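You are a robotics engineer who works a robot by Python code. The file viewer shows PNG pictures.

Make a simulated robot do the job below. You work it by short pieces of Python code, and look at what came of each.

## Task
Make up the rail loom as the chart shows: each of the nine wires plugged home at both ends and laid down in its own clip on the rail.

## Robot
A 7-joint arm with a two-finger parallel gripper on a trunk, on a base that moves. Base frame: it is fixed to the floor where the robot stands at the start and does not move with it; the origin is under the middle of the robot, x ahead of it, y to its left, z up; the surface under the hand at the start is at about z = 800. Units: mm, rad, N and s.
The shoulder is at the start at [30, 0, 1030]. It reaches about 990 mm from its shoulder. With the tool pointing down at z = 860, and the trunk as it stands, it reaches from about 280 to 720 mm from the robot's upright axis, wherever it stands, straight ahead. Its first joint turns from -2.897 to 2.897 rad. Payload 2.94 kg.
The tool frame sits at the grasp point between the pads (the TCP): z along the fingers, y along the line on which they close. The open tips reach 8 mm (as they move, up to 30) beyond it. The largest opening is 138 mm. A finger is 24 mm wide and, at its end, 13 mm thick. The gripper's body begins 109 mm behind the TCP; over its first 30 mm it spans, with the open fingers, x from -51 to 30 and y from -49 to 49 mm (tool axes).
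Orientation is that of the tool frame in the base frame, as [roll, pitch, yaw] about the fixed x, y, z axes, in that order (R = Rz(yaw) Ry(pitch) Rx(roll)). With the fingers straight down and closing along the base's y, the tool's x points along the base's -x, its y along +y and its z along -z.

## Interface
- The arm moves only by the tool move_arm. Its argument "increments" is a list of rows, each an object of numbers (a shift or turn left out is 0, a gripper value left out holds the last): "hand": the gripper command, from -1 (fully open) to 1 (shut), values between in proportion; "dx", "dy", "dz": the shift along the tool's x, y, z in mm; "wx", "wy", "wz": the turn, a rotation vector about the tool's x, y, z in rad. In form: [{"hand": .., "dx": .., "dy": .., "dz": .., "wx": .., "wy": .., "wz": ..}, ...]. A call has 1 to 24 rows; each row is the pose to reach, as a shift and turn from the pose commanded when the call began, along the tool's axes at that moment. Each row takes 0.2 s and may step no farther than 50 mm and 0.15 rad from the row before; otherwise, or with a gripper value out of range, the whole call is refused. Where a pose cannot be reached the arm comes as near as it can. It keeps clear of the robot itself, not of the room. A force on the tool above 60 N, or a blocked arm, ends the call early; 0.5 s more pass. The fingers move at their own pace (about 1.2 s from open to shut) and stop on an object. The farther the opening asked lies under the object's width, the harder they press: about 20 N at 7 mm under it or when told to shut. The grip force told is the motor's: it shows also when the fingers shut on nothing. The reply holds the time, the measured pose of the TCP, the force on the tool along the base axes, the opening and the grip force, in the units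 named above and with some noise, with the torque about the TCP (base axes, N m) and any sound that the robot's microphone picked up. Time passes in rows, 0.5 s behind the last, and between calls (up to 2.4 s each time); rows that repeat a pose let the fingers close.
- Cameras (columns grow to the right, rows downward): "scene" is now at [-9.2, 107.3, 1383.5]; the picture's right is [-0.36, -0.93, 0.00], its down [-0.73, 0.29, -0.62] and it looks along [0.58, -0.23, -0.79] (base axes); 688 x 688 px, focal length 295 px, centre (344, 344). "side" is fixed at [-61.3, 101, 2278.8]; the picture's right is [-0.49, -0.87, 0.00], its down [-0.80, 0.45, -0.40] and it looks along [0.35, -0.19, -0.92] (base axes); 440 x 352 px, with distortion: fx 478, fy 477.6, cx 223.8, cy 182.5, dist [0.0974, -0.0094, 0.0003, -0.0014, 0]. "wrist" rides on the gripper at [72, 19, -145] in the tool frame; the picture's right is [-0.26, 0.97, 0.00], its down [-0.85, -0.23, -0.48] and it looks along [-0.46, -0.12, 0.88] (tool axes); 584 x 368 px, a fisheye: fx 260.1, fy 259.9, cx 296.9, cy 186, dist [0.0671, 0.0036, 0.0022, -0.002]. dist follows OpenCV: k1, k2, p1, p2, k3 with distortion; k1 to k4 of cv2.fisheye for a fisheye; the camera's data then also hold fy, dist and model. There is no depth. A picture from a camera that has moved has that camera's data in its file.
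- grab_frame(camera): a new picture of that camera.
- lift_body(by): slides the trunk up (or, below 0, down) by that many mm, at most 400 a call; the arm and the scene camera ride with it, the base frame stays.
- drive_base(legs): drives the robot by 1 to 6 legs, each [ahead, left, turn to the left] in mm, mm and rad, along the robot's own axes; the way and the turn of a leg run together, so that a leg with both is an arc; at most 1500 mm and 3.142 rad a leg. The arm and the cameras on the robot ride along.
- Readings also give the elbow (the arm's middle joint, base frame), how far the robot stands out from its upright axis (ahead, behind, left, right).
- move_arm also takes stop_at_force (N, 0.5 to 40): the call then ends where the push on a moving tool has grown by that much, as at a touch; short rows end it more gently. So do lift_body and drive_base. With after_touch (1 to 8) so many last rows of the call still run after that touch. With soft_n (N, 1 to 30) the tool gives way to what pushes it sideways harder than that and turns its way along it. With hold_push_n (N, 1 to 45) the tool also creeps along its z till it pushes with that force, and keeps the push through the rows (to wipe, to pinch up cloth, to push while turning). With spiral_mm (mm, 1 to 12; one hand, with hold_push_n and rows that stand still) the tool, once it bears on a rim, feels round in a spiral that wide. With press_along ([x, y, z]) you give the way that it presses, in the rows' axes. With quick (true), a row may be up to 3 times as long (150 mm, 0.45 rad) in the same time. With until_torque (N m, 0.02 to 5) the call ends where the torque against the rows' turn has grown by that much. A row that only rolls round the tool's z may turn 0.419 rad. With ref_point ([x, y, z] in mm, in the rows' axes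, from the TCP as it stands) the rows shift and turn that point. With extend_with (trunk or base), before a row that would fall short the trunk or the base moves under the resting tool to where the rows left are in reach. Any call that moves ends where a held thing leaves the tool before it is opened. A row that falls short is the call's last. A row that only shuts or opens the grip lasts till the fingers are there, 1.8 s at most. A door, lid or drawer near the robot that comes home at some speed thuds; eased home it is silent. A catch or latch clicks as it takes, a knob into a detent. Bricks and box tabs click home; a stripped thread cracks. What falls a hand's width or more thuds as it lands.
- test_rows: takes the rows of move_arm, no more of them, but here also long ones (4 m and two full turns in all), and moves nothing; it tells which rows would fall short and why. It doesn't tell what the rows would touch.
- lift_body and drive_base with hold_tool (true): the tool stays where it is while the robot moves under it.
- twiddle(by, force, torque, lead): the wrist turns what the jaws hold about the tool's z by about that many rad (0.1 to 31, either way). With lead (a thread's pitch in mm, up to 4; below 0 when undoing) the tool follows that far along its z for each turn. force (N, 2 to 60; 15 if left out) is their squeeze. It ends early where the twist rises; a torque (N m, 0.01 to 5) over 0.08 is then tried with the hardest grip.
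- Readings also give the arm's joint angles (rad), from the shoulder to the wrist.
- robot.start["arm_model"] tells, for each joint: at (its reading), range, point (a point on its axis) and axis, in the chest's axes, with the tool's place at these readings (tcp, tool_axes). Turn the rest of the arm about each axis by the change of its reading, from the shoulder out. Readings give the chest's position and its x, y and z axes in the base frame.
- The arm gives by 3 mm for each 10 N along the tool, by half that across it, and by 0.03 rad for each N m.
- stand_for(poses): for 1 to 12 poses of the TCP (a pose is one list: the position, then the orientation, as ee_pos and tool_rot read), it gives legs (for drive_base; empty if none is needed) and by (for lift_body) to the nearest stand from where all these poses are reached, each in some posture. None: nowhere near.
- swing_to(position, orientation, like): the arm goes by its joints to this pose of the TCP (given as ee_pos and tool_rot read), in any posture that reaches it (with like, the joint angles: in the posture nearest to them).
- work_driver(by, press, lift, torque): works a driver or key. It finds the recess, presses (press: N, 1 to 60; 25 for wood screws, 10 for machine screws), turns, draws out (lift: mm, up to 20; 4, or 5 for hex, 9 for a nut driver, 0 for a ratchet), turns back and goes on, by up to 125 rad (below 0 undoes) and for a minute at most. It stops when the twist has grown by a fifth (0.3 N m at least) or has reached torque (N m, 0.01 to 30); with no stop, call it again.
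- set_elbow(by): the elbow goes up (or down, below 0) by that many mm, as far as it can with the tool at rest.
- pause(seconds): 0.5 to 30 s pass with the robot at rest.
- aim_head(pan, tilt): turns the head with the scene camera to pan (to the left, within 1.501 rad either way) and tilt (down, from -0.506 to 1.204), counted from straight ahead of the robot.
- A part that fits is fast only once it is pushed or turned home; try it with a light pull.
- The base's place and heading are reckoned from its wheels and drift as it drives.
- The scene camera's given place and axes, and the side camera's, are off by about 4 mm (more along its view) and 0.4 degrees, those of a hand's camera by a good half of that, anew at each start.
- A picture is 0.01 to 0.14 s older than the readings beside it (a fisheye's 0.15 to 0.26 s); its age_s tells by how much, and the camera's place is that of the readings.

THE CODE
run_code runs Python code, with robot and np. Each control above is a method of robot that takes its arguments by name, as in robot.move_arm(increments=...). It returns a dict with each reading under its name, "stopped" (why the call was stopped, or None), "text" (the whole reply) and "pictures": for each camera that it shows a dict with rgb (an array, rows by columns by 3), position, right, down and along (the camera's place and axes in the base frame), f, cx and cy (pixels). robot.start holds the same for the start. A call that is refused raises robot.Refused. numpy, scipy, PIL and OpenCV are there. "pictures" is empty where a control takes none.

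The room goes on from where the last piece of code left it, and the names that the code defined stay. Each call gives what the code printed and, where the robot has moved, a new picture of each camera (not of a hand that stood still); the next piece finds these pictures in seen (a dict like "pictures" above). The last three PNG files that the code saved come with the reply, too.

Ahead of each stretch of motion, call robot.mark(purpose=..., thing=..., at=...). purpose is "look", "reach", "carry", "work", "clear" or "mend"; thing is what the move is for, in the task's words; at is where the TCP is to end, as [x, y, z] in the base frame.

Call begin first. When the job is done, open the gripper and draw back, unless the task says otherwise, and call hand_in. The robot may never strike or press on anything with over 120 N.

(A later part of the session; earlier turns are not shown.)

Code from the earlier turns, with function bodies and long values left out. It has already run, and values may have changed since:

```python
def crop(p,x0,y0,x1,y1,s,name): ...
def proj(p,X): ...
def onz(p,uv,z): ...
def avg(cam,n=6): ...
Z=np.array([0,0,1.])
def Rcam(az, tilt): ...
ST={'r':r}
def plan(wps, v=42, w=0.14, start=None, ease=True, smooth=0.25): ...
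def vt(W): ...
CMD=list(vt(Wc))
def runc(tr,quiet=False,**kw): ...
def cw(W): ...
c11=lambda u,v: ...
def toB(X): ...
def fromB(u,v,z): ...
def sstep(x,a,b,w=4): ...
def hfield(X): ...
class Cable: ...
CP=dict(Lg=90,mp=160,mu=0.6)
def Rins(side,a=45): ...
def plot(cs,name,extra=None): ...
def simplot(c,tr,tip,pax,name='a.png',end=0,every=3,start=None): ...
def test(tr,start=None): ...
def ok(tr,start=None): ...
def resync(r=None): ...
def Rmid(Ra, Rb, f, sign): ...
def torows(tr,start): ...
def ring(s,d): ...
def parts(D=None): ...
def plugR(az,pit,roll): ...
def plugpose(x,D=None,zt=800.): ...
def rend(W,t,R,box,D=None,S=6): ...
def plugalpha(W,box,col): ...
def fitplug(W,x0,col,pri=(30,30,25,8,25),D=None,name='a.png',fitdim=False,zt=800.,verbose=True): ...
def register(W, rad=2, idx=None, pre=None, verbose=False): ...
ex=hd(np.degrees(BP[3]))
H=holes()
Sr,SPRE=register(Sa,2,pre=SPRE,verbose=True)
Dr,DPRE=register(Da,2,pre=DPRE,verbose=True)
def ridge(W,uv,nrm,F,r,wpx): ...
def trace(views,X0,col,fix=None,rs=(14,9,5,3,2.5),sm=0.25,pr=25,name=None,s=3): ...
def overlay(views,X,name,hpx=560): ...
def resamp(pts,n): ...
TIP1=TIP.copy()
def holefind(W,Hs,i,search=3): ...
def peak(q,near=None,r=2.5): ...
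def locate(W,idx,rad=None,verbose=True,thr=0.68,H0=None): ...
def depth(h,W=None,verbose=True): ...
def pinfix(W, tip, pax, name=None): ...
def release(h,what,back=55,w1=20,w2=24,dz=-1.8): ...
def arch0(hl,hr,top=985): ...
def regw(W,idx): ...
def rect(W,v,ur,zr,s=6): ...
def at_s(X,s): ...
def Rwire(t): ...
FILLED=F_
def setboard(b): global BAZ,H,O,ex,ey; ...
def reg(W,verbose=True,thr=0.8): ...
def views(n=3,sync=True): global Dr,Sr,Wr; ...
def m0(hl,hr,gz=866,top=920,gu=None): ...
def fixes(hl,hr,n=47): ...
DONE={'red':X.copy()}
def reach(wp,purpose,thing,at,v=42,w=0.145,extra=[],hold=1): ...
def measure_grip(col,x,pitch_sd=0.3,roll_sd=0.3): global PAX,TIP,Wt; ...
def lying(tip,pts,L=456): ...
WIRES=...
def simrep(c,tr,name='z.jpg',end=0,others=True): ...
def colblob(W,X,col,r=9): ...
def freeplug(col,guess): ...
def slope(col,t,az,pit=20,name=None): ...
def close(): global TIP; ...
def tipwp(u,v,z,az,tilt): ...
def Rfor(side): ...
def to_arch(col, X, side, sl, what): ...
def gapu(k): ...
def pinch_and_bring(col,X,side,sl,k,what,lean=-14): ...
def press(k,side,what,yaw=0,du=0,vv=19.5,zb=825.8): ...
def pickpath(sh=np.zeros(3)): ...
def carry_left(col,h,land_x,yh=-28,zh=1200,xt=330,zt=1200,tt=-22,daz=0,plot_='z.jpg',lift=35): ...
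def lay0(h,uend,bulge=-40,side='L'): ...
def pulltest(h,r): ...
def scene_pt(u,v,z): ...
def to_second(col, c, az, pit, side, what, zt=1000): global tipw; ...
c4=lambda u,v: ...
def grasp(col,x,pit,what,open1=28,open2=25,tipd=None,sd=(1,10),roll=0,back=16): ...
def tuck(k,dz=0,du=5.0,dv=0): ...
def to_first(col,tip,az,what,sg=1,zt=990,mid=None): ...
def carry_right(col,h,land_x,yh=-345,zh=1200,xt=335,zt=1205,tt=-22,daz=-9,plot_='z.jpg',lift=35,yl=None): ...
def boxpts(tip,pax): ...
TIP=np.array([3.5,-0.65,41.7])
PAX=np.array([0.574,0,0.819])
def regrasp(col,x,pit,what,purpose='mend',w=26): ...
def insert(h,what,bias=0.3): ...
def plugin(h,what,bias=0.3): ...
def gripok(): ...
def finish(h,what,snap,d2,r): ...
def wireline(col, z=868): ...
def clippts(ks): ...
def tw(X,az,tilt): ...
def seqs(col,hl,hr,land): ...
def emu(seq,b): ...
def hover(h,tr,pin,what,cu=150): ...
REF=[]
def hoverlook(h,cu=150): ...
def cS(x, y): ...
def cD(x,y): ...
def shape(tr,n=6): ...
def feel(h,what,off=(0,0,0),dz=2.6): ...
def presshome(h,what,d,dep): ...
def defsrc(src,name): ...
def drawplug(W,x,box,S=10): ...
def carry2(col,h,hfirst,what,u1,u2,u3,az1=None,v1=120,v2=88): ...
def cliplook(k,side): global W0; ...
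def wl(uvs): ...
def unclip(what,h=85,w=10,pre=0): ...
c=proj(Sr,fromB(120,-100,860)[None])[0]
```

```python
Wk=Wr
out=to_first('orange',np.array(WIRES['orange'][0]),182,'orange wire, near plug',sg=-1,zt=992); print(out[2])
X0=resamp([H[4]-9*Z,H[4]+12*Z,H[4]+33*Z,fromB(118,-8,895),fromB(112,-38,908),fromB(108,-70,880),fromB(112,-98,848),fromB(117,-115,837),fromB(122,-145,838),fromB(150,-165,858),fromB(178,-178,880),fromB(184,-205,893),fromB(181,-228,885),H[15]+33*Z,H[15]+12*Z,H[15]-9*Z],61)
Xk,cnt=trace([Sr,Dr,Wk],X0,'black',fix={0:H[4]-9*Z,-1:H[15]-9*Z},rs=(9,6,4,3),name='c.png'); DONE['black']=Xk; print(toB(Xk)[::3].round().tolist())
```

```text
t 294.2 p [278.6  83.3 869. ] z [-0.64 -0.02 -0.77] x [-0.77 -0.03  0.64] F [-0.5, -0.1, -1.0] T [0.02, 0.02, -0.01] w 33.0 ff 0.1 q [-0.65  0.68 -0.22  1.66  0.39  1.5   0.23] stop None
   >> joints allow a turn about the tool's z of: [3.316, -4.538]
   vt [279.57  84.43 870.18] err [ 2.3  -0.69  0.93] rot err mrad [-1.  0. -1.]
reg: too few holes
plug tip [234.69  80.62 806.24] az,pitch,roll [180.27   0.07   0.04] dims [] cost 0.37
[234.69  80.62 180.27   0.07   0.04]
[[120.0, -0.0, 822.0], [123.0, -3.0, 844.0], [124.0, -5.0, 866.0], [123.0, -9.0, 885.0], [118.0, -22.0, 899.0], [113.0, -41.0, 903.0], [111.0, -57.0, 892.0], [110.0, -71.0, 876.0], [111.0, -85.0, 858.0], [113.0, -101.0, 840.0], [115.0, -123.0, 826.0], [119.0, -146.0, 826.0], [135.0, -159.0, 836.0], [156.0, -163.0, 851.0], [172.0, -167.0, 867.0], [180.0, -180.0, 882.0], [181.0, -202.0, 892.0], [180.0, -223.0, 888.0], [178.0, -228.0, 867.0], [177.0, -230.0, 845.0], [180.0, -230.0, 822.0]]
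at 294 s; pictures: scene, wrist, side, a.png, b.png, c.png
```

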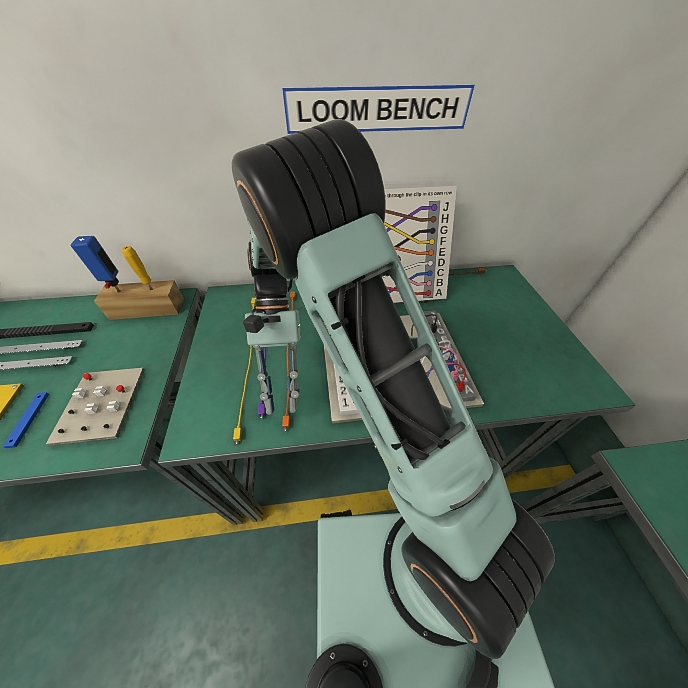

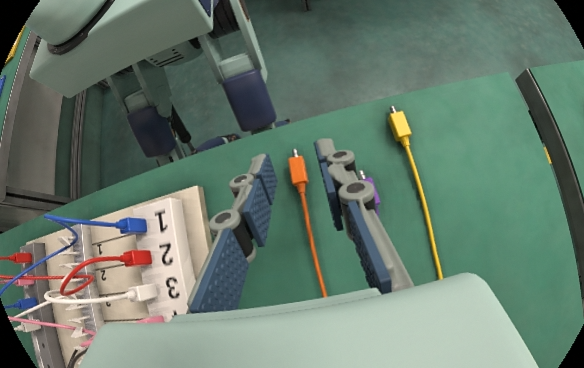

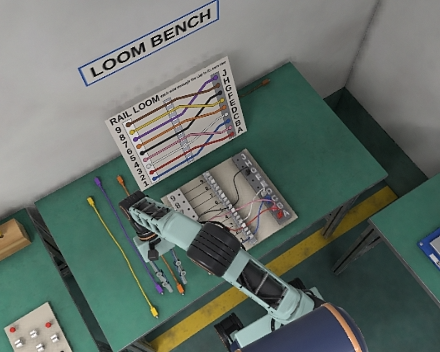

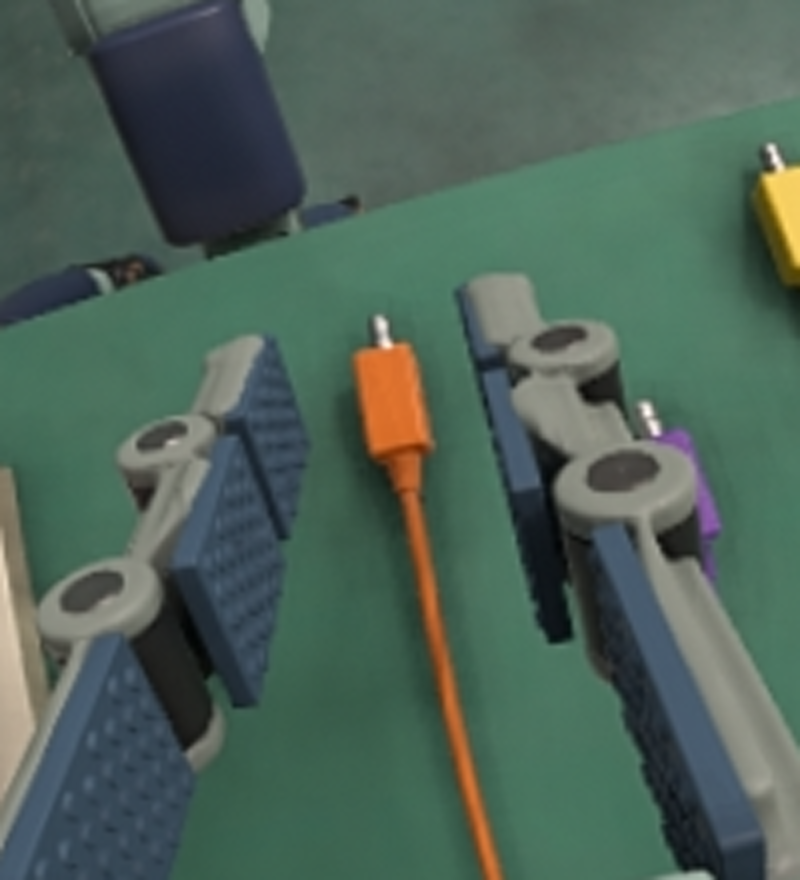

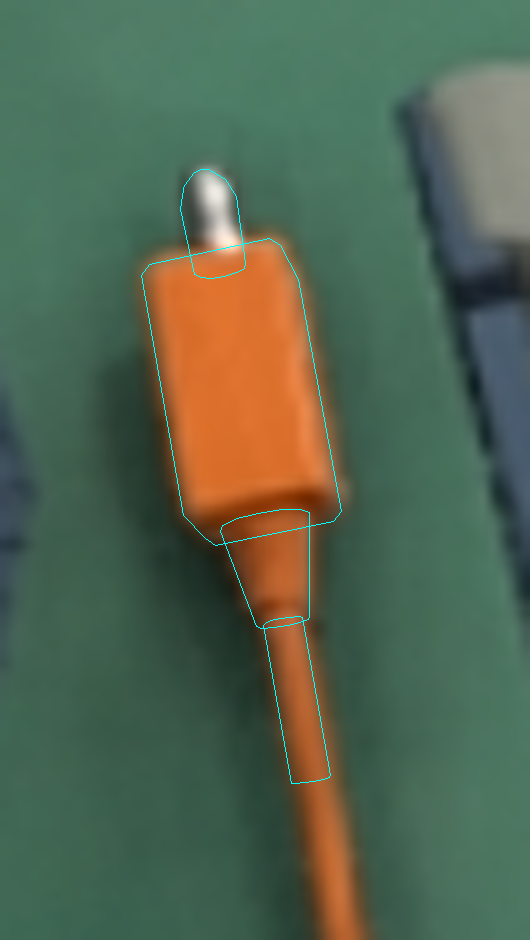

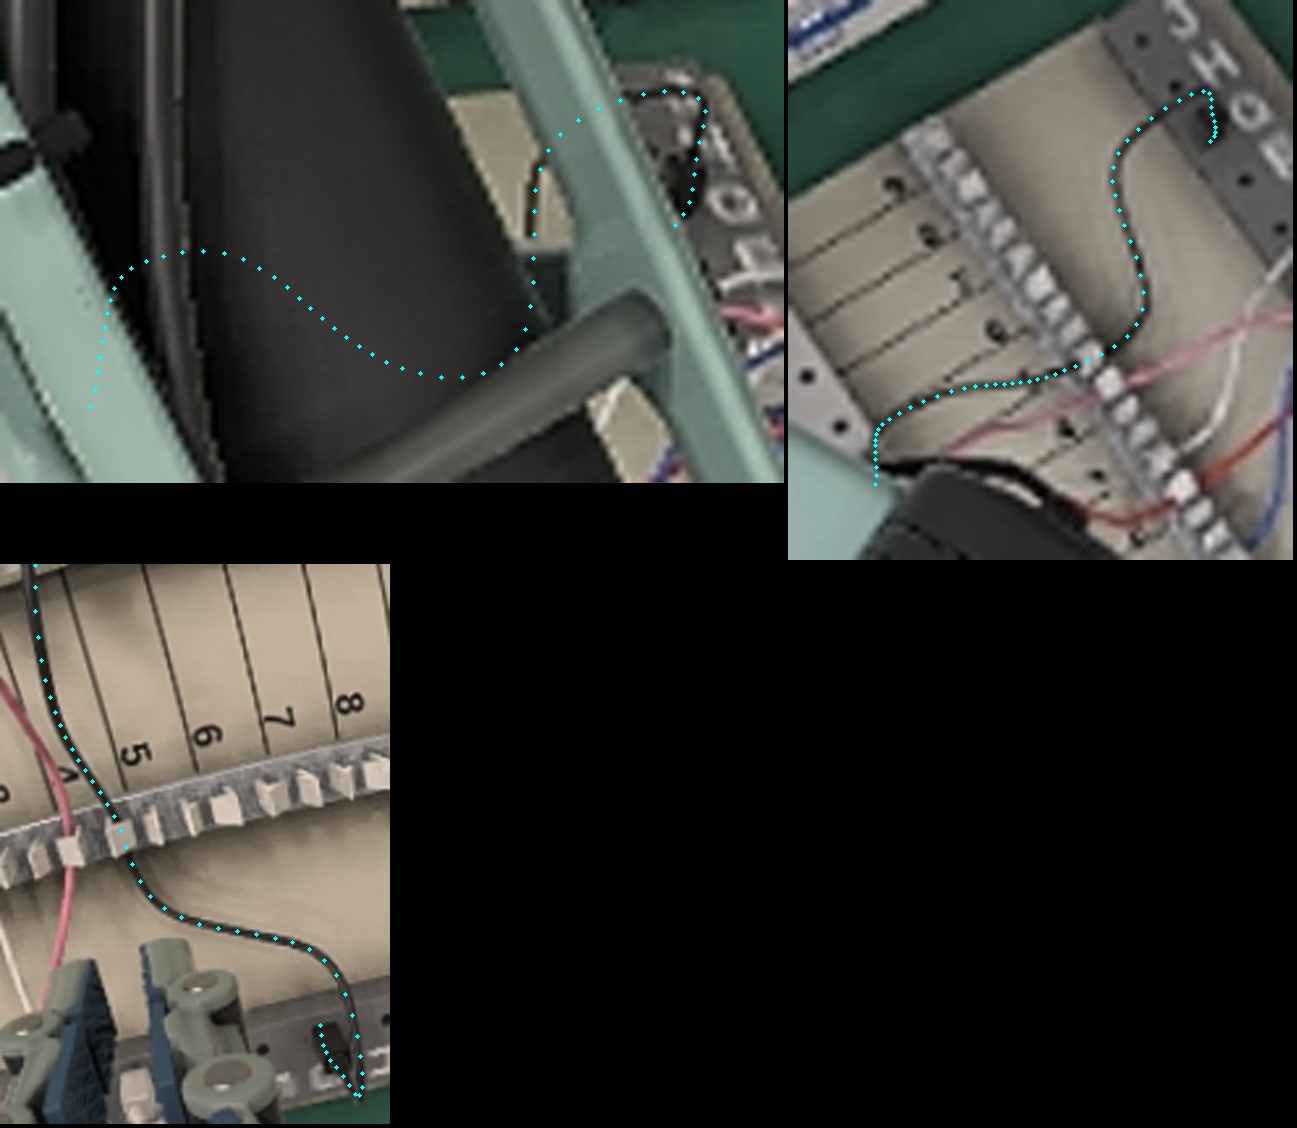

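```python
x=grasp('orange',out[2],0,'orange wire, near plug',tipd=TIP1,sd=(0.3,0.3))
def carry_slide(col,h,top,turn,mid,plot_='a.png',v=40,azt=None,damp=0.98):
    Rf=Rins('R'); pin=H[h]-Rf@TIP; p0=CMD[0].copy(); az0=np.degrees(np.arctan2(CMD[1][1,0],CMD[1][0,0]))%360; top=np.array(top,float)
    wp=[(p0+[-12,-1,45],Rcam(az0,35)),(np.array([p0[0]*0.7+top[0]*0.3-10,(p0[1]+top[1])/2,1040.]),Rcam(az0+3,-3)),(top,Rcam(azt or az0+22,-22)),(np.array(turn,float),Rcam(258,-29)),(np.array(mid,float),Rcam(268,-37)),(pin+np.array([4,8,88]),Rf),(pin+np.array([0,0,15]),Rf)]
    tr=plan(wp,start=tuple(CMD),v=v,w=0.135); o=ok(tr+[(pin+[0,0,-15],Rf,0)]); print(o[1][:200],len(tr))
    c_=Cable(lying(CMD[0]+CMD[1]@TIP,WIRES[col][1:]),**CP); c_.damp=damp; simrep(c_,tr,plot_); return tr,o[0],pin
if x is not None and gripok():
    r=close(); print(TIP,PAX)
    tr,good,pin=carry_slide('orange',13,(375,72,1160),(490,-45,1168),(470,-182,1090))
```

```text
plug tip [234.69  80.62 806.24] az,pitch,roll [180.29   0.07   0.07] dims [] cost 0.37
apex [[-11.0, 127.0, 802.0], [-10.0, 140.0, 802.0], [-9.0, 162.0, 802.0], [-8.0, 175.0, 802.0]]
t 295.8 p [277.5  78.9 829.9] z [-0.71  0.   -0.7 ] x [-0.7   0.01  0.71] F [-1.1, -0.5, 0.4] T [-0.02, 0.0, 0.01] w 25.3 ff 0.0 q [-0.6   0.8  -0.2   1.63  0.43  1.5   0.2 ] stop None
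   >> joints allow a turn about the tool's z of: [3.316, -4.538]
   vt [277.91  81.86 829.9 ] err [ 1.7   0.37 -1.1 ] rot err mrad [-5.  5. -9.]
plug tip [234.93  83.16 806.4 ] az,pitch,roll [180.72   0.01   1.56] dims [] cost 0.61
tip in tool [13.3  -0.32 46.95] axis [ 0.7  -0.01  0.71] along 42.59650074109031 across -23.793794985610848
t 296.4 p [277.6  78.7 829.9] z [-0.71  0.   -0.7 ] x [-0.7   0.01  0.71] F [0.2, 0.7, 0.8] T [-0.03, -0.02, 0.01] w 13.3 ff 19.6 q [-0.6   0.8  -0.2   1.63  0.43  1.5   0.2 ] stop None
   >> mean force: [0.12, 0.21, 0.29]
   >> joints allow a turn about the tool's z of: [3.316, -4.538]
   vt [277.99  81.6  829.9 ] err [ 1.79  0.12 -1.1 ] rot err mrad [-5.  5. -9.]
pin px shift along,across 0.5 0.06 width px 6.0 -> [13.66 -0.53 47.07]
[13.66 -0.53 47.07] [0.7  0.   0.71]
every row is in reach 29
 tip track [(688, 94, 6), (678, 92, 7), (666, 93, 7), (651, 92, 5), (624, 91, 1), (573, 91, 1), (560, 92, 1), (559, 92, 1), (559, 92, 1), (557, 89, 1), (548, 78, 1), (548, 78, 1), (544, 65, 1), (540, 53, 2), (540, 53, 1), (540, 53, 1)]
 free plug [534.  36. 810.] dir 71.0 u at L strip, rail, R strip 219.0 170.0 127.0
at 296 s; pictures: scene, wrist, side, b.png, a.png
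```

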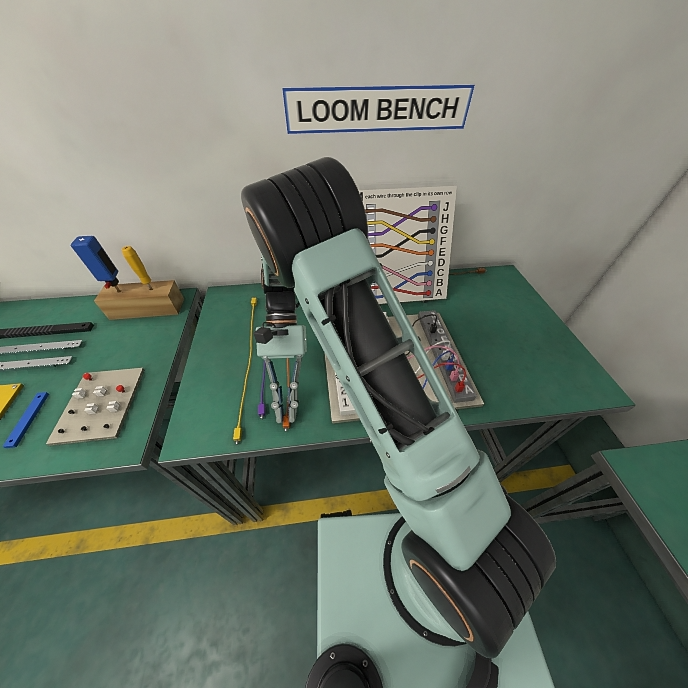

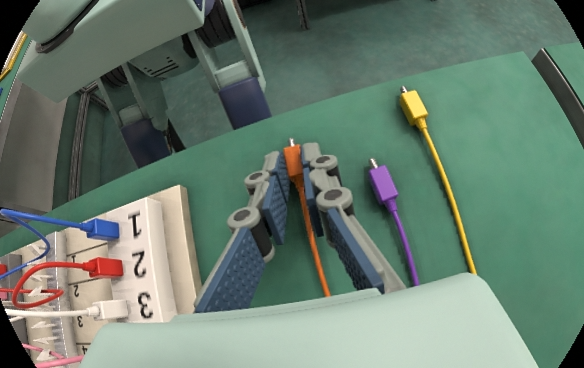

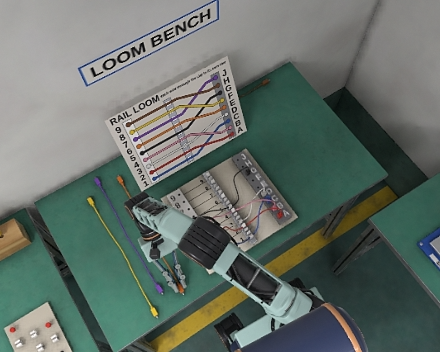

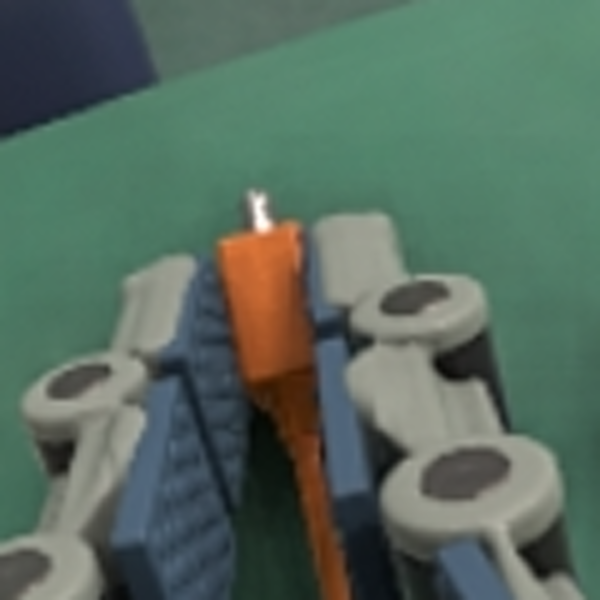

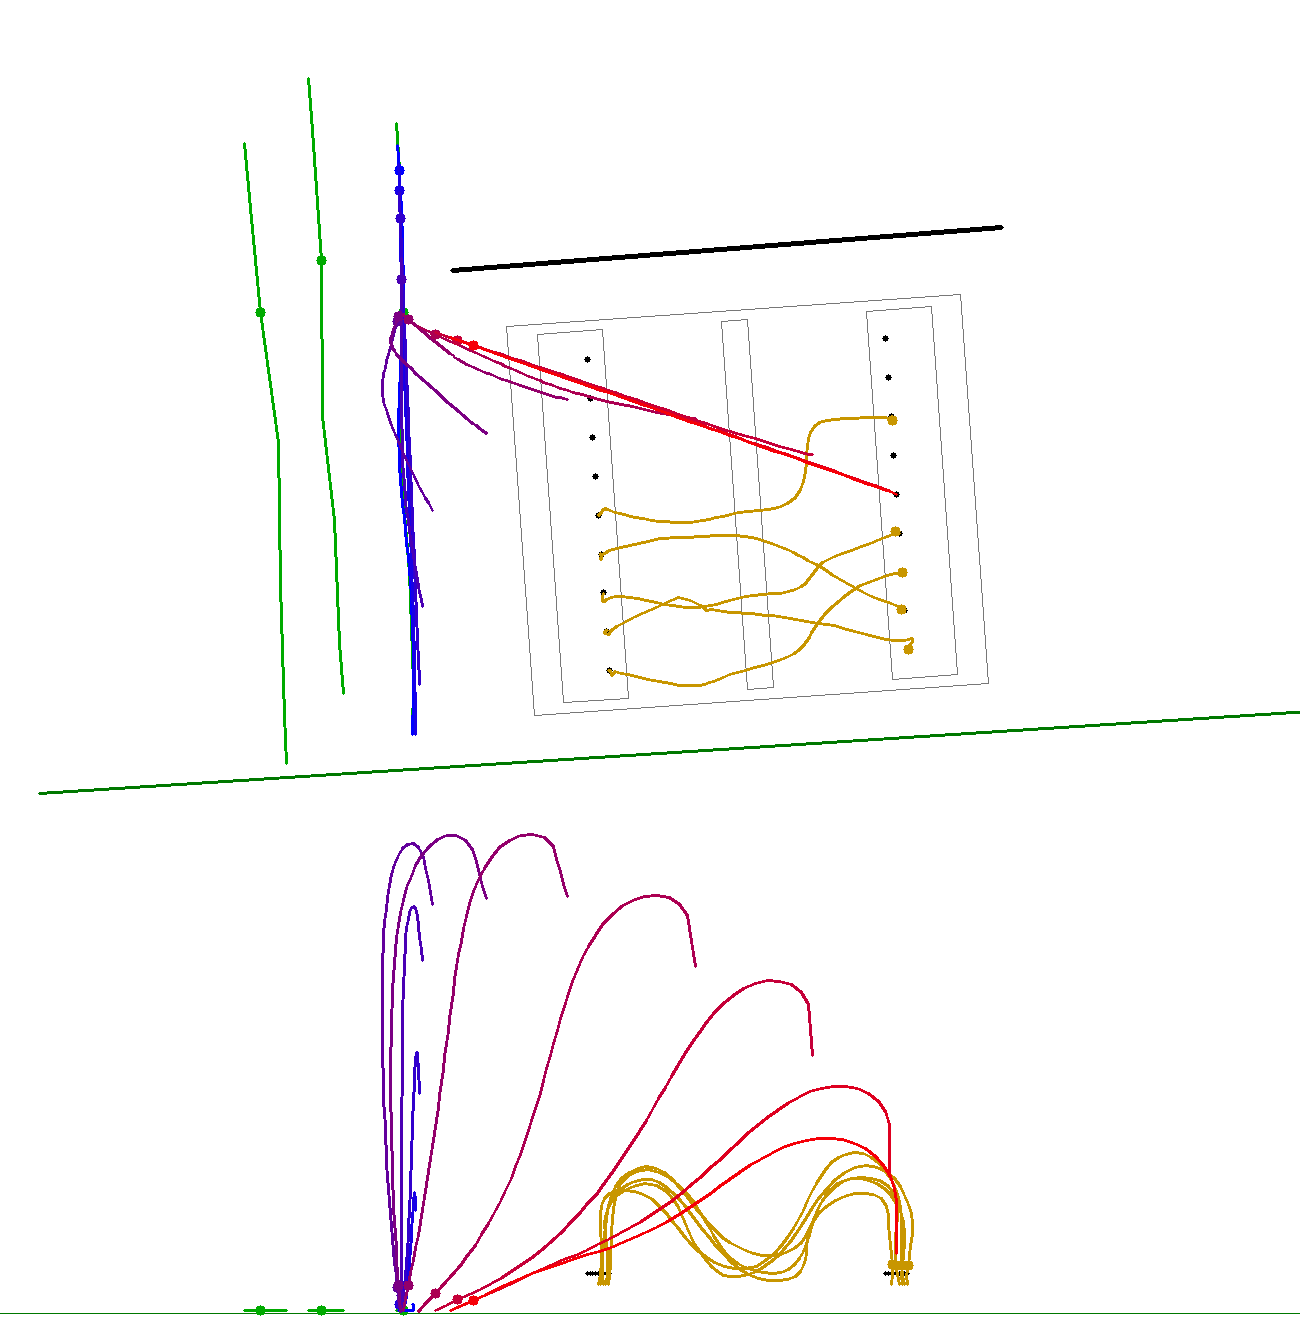

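```python
tr,good,pin=carry_slide('orange',13,(352,70,1163),(440,-62,1160),(445,-185,1090),azt=205)
```

```text
every row is in reach 29
 tip track [(688, 94, 6), (678, 92, 7), (665, 93, 7), (648, 92, 5), (618, 91, 1), (556, 90, 1), (524, 92, 1), (524, 92, 1), (524, 92, 1), (524, 92, 1), (514, 78, 1), (513, 78, 1), (511, 69, 1), (509, 59, 2), (509, 59, 2), (509, 60, 2)]
 free plug [504.  42. 809.] dir 76.0 u at L strip, rail, R strip 197.0 159.0 126.0
at 296 s; pictures: scene, wrist, side, a.png
```

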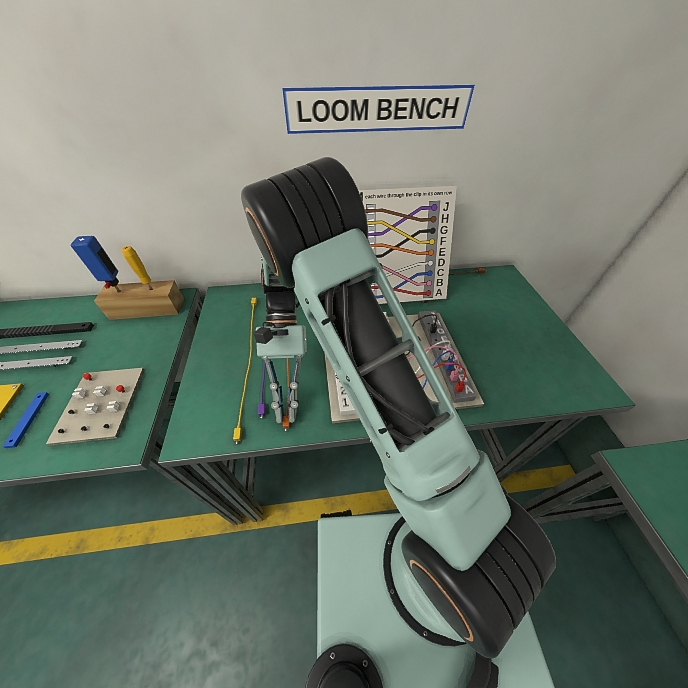

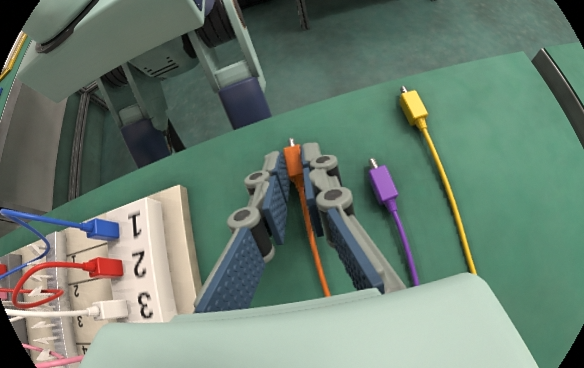

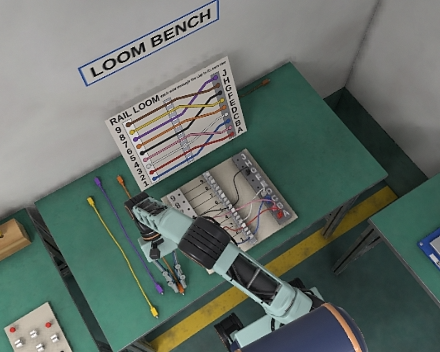

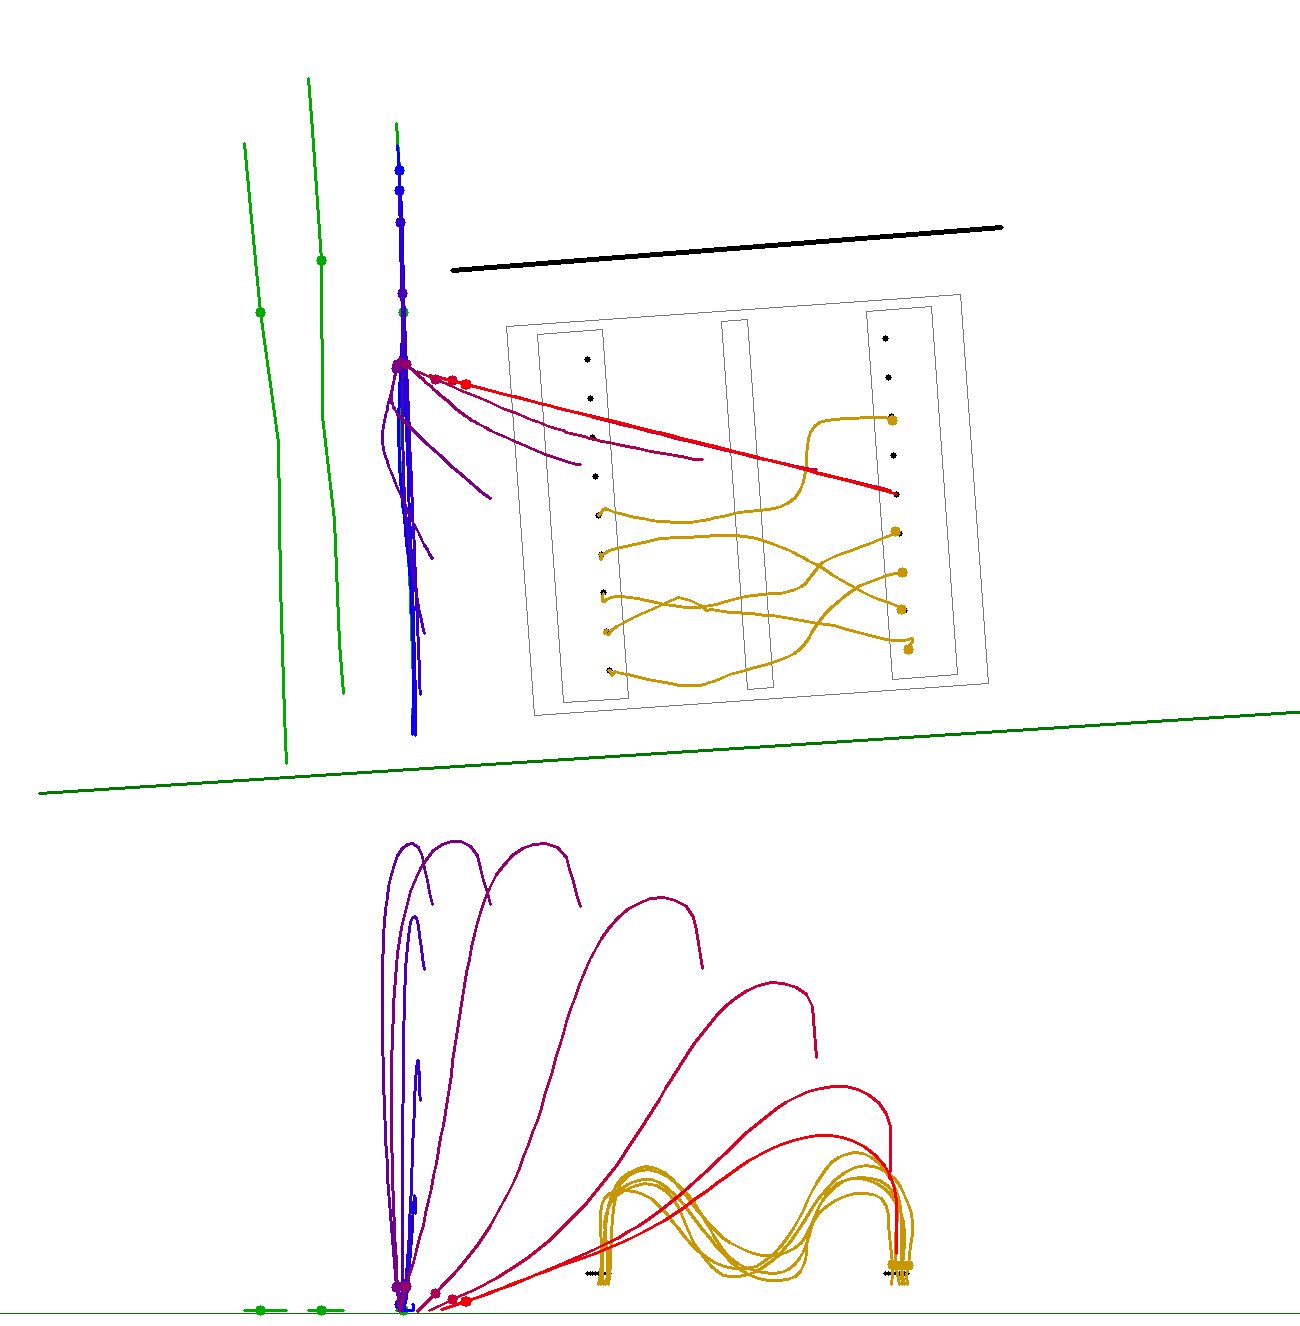

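```python
tr,good,pin=carry_slide('orange',13,(358,70,1162),(452,-59,1161),(452,-185,1090),azt=205,plot_='z.jpg',v=38)
if good: r=hover(13,tr,pin,'orange wire, first plug to socket E')
```

```text
every row is in reach 29
 tip track [(688, 94, 6), (678, 92, 7), (665, 93, 7), (648, 92, 5), (617, 91, 1), (558, 91, 1), (535, 92, 1), (535, 92, 1), (535, 92, 1), (533, 90, 1), (524, 77, 1), (524, 77, 1), (521, 66, 1), (518, 57, 2), (518, 57, 2), (518, 57, 2)]
 free plug [514.  40. 809.] dir 74.0 u at L strip, rail, R strip 204.0 166.0 127.0
t 304.9 p [ 418.8 -317.   887.2] z [-0.05  0.71 -0.71] x [ 0.05 -0.7  -0.71] F [-0.1, -0.4, -0.9] T [0.01, 0.01, -0.01] w 13.3 ff 20.3 q [ 1.38  1.64  1.79  1.48 -0.87  1.71 -1.41] stop None
   >> joints allow a turn about the tool's z of: [5.411, -1.745]
   vt [ 420.63 -317.72  888.65] err [-0.37 -4.32  0.01] rot err mrad [ 0. -3. -2.]
reg [13, 14, 16, 17] [0.19 0.6  0.71] [-0.8  -0.11  0.91] [0.1 0.2 0.  0. ]
board shift [ 1.5 -1.2 -0.3] rot mrad [-0.18  2.74 -1.74] res {13: 0.1, 14: 0.2, 16: 0.0, 17: 0.0}
[  1.69   3.2  -15.15]
at 305 s; pictures: scene, wrist, side, a.png, b.png, c.png
```

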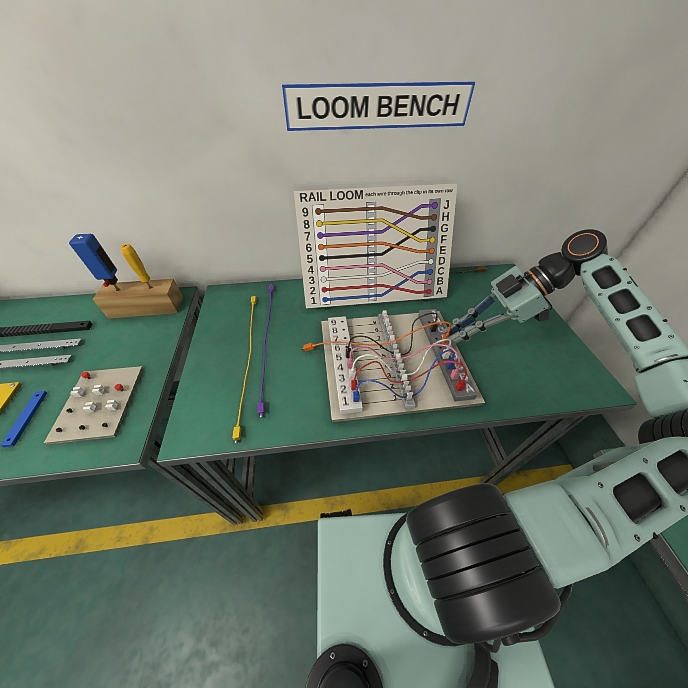

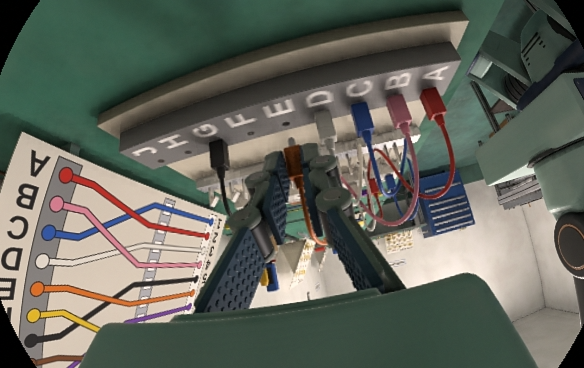

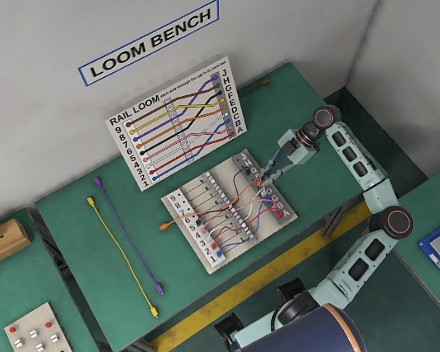

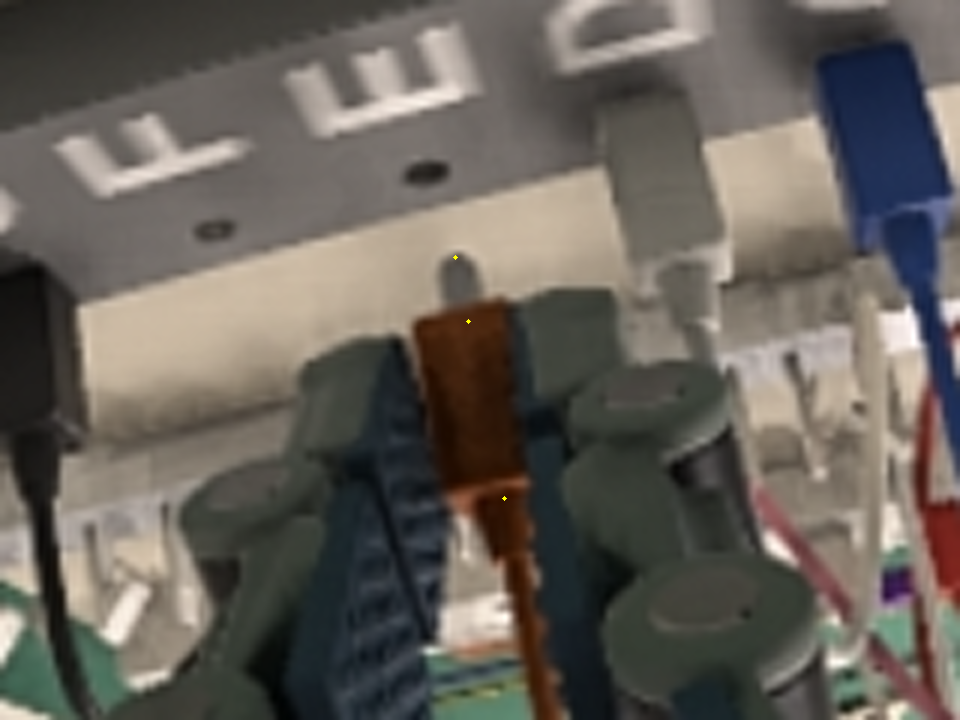

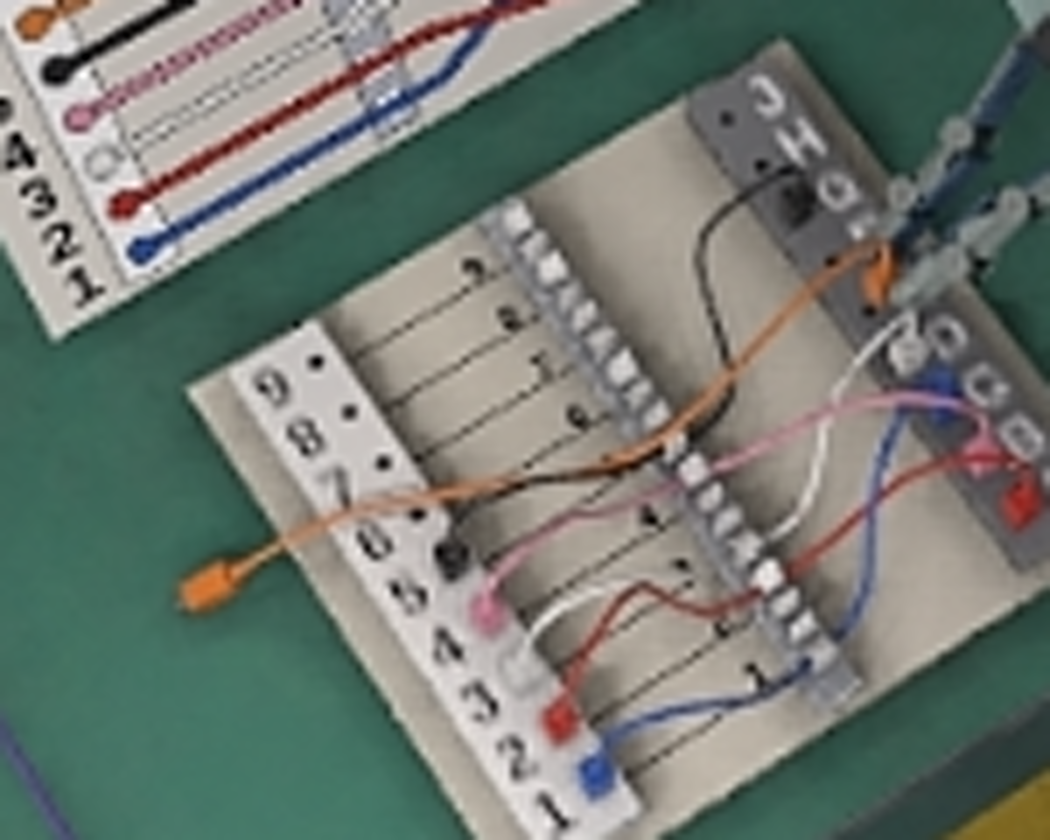

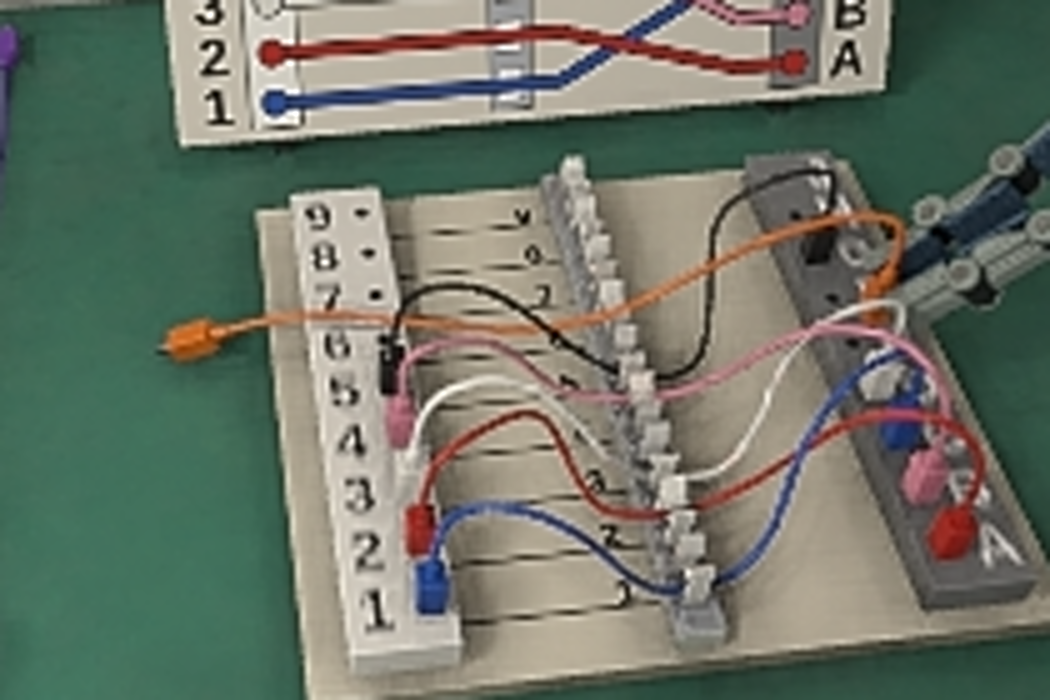

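```python
r=ST['r']; print(r['elbow'],r['chest position'],r['stands out'],r['joint angles'])
D=avg('side',4); crop(D,330,130,440,300,7,'a.png')
p,R=CMD[0]-24*Z,CMD[1]; print(ok([(p-6*Z,R,0),(p,R,20),(p-55*R[:,2],R,20)]))
print(onz(Dr,np.array([430.,270]),800))
```

```text
[87.3, -503.8, 1007.2] [-41.6, -156.1, 1024.2] [519.0, 283.0, 283.0, 423.0] [1.381, 1.641, 1.794, 1.48, -0.866, 1.712, -1.41]
(True, 'every row is in reach')
[ -63.65 -616.67  800.  ]
at 305 s; pictures: scene, wrist, side, a.png
```

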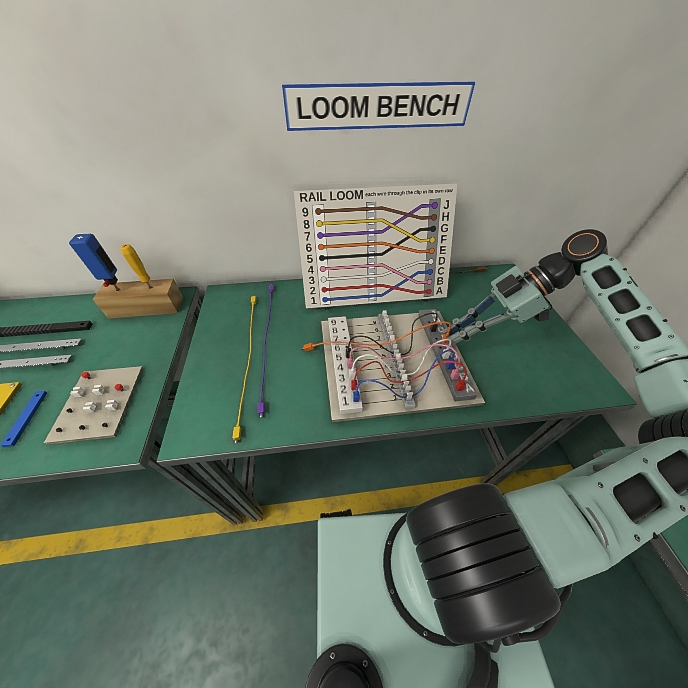

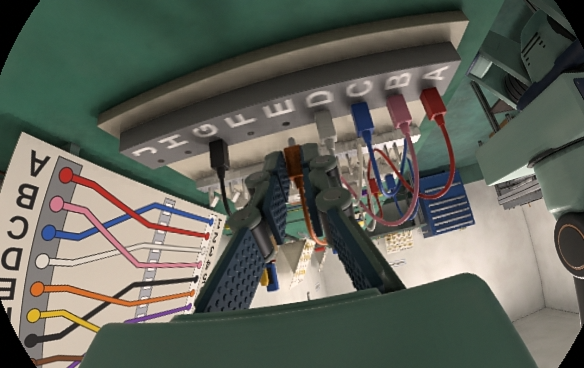

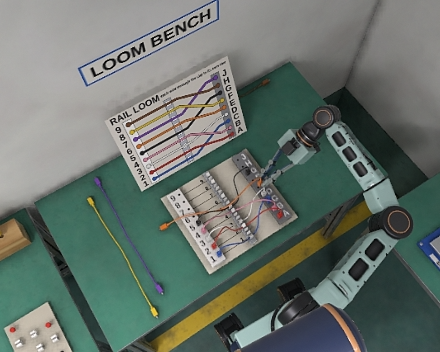

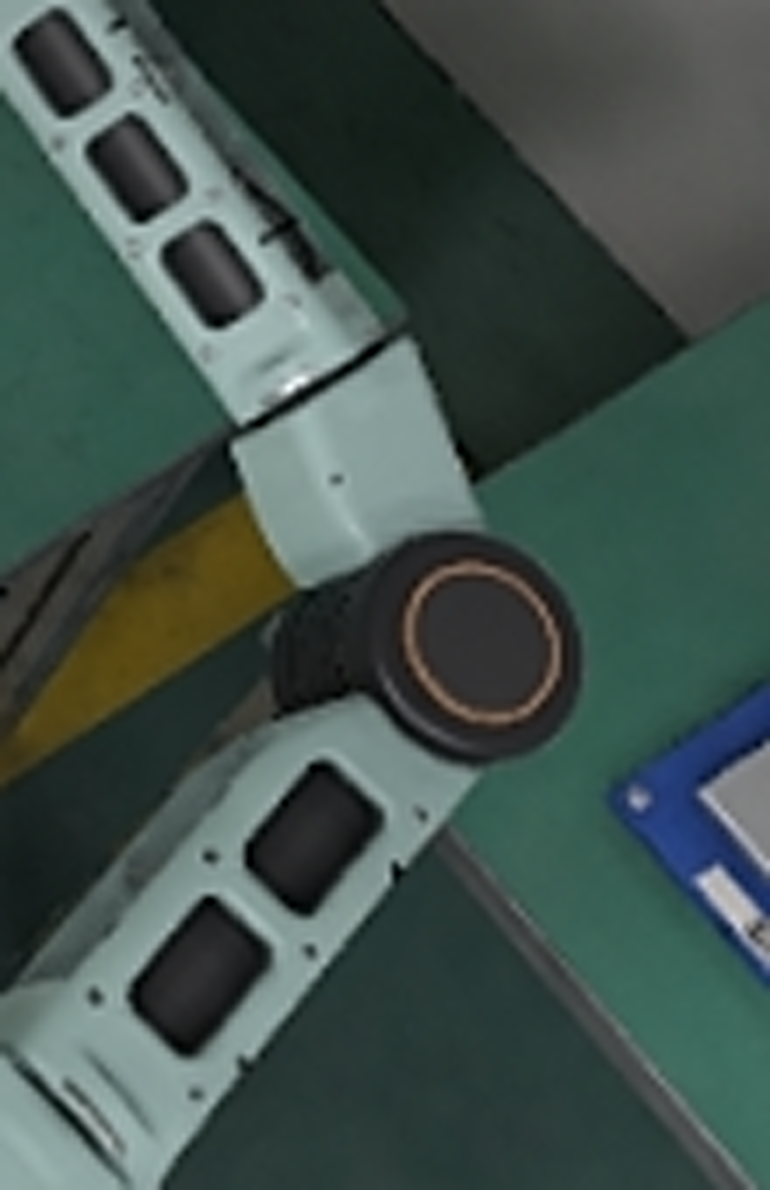

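```python
WIRES.pop('orange',None)
if plugin(13,'orange wire, plug in socket E'):
    REF.append((13,Wr,set(FILLED))); crop(Wr,185,95,385,235,6,'b.png'); print(ST['r']['elbow'])
    c=freeplug('orange',fromB(180,108,812)); print(toB(c))
    X0=resamp([H[13]-9*Z,H[13]+12*Z,H[13]+33*Z,fromB(120,-218,892),fromB(120,-175,885),fromB(120,-115,855),fromB(135,-50,840),fromB(158,0,833),fromB(170,45,830),c,c+plugR(85,20,0)@[21,0,0]],61)
    X,cnt=trace([Sr,Dr],X0,'orange',fix={0:H[13]-9*Z},rs=(12,8,5,3,2.5),name='c.png'); print(toB(X)[::3].round().tolist())
    d=X[-3]-X[-8]; az=np.degrees(np.arctan2(d[1],d[0]))%360; pit=np.degrees(np.arctan2(-d[2],np.hypot(d[0],d[1]))); print(az,pit)
```

```text
d [  1.71   2.91 -15.16]
d1 [-0.09  0.65 -4.75]
in [-2.2, 0.0, 4.4] [0.49 1.38 2.23]
t 308.8 p [ 422.  -314.1  863.4] z [-0.04  0.71 -0.7 ] x [ 0.05 -0.7  -0.72] F [-0.1, -0.7, 17.6] T [0.29, 0.05, 0.0] w 13.3 ff 19.6 q [ 1.38  1.67  1.76  1.48 -0.88  1.68 -1.44] stop None
   >> joints allow a turn about the tool's z of: [5.585, -1.745]
   >> heard: snap
   vt [ 422.27 -313.21  863.95] err [0.01 1.02 7.5 ] rot err mrad [14. -5.  1.]
snap True depth [-0.17 -0.14  9.82]
pull [-0.8, -0.5, -1.2] depth [-0.12  0.12  9.66]
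CHECK
at 310 s; pictures: scene, wrist, side, a.png
```

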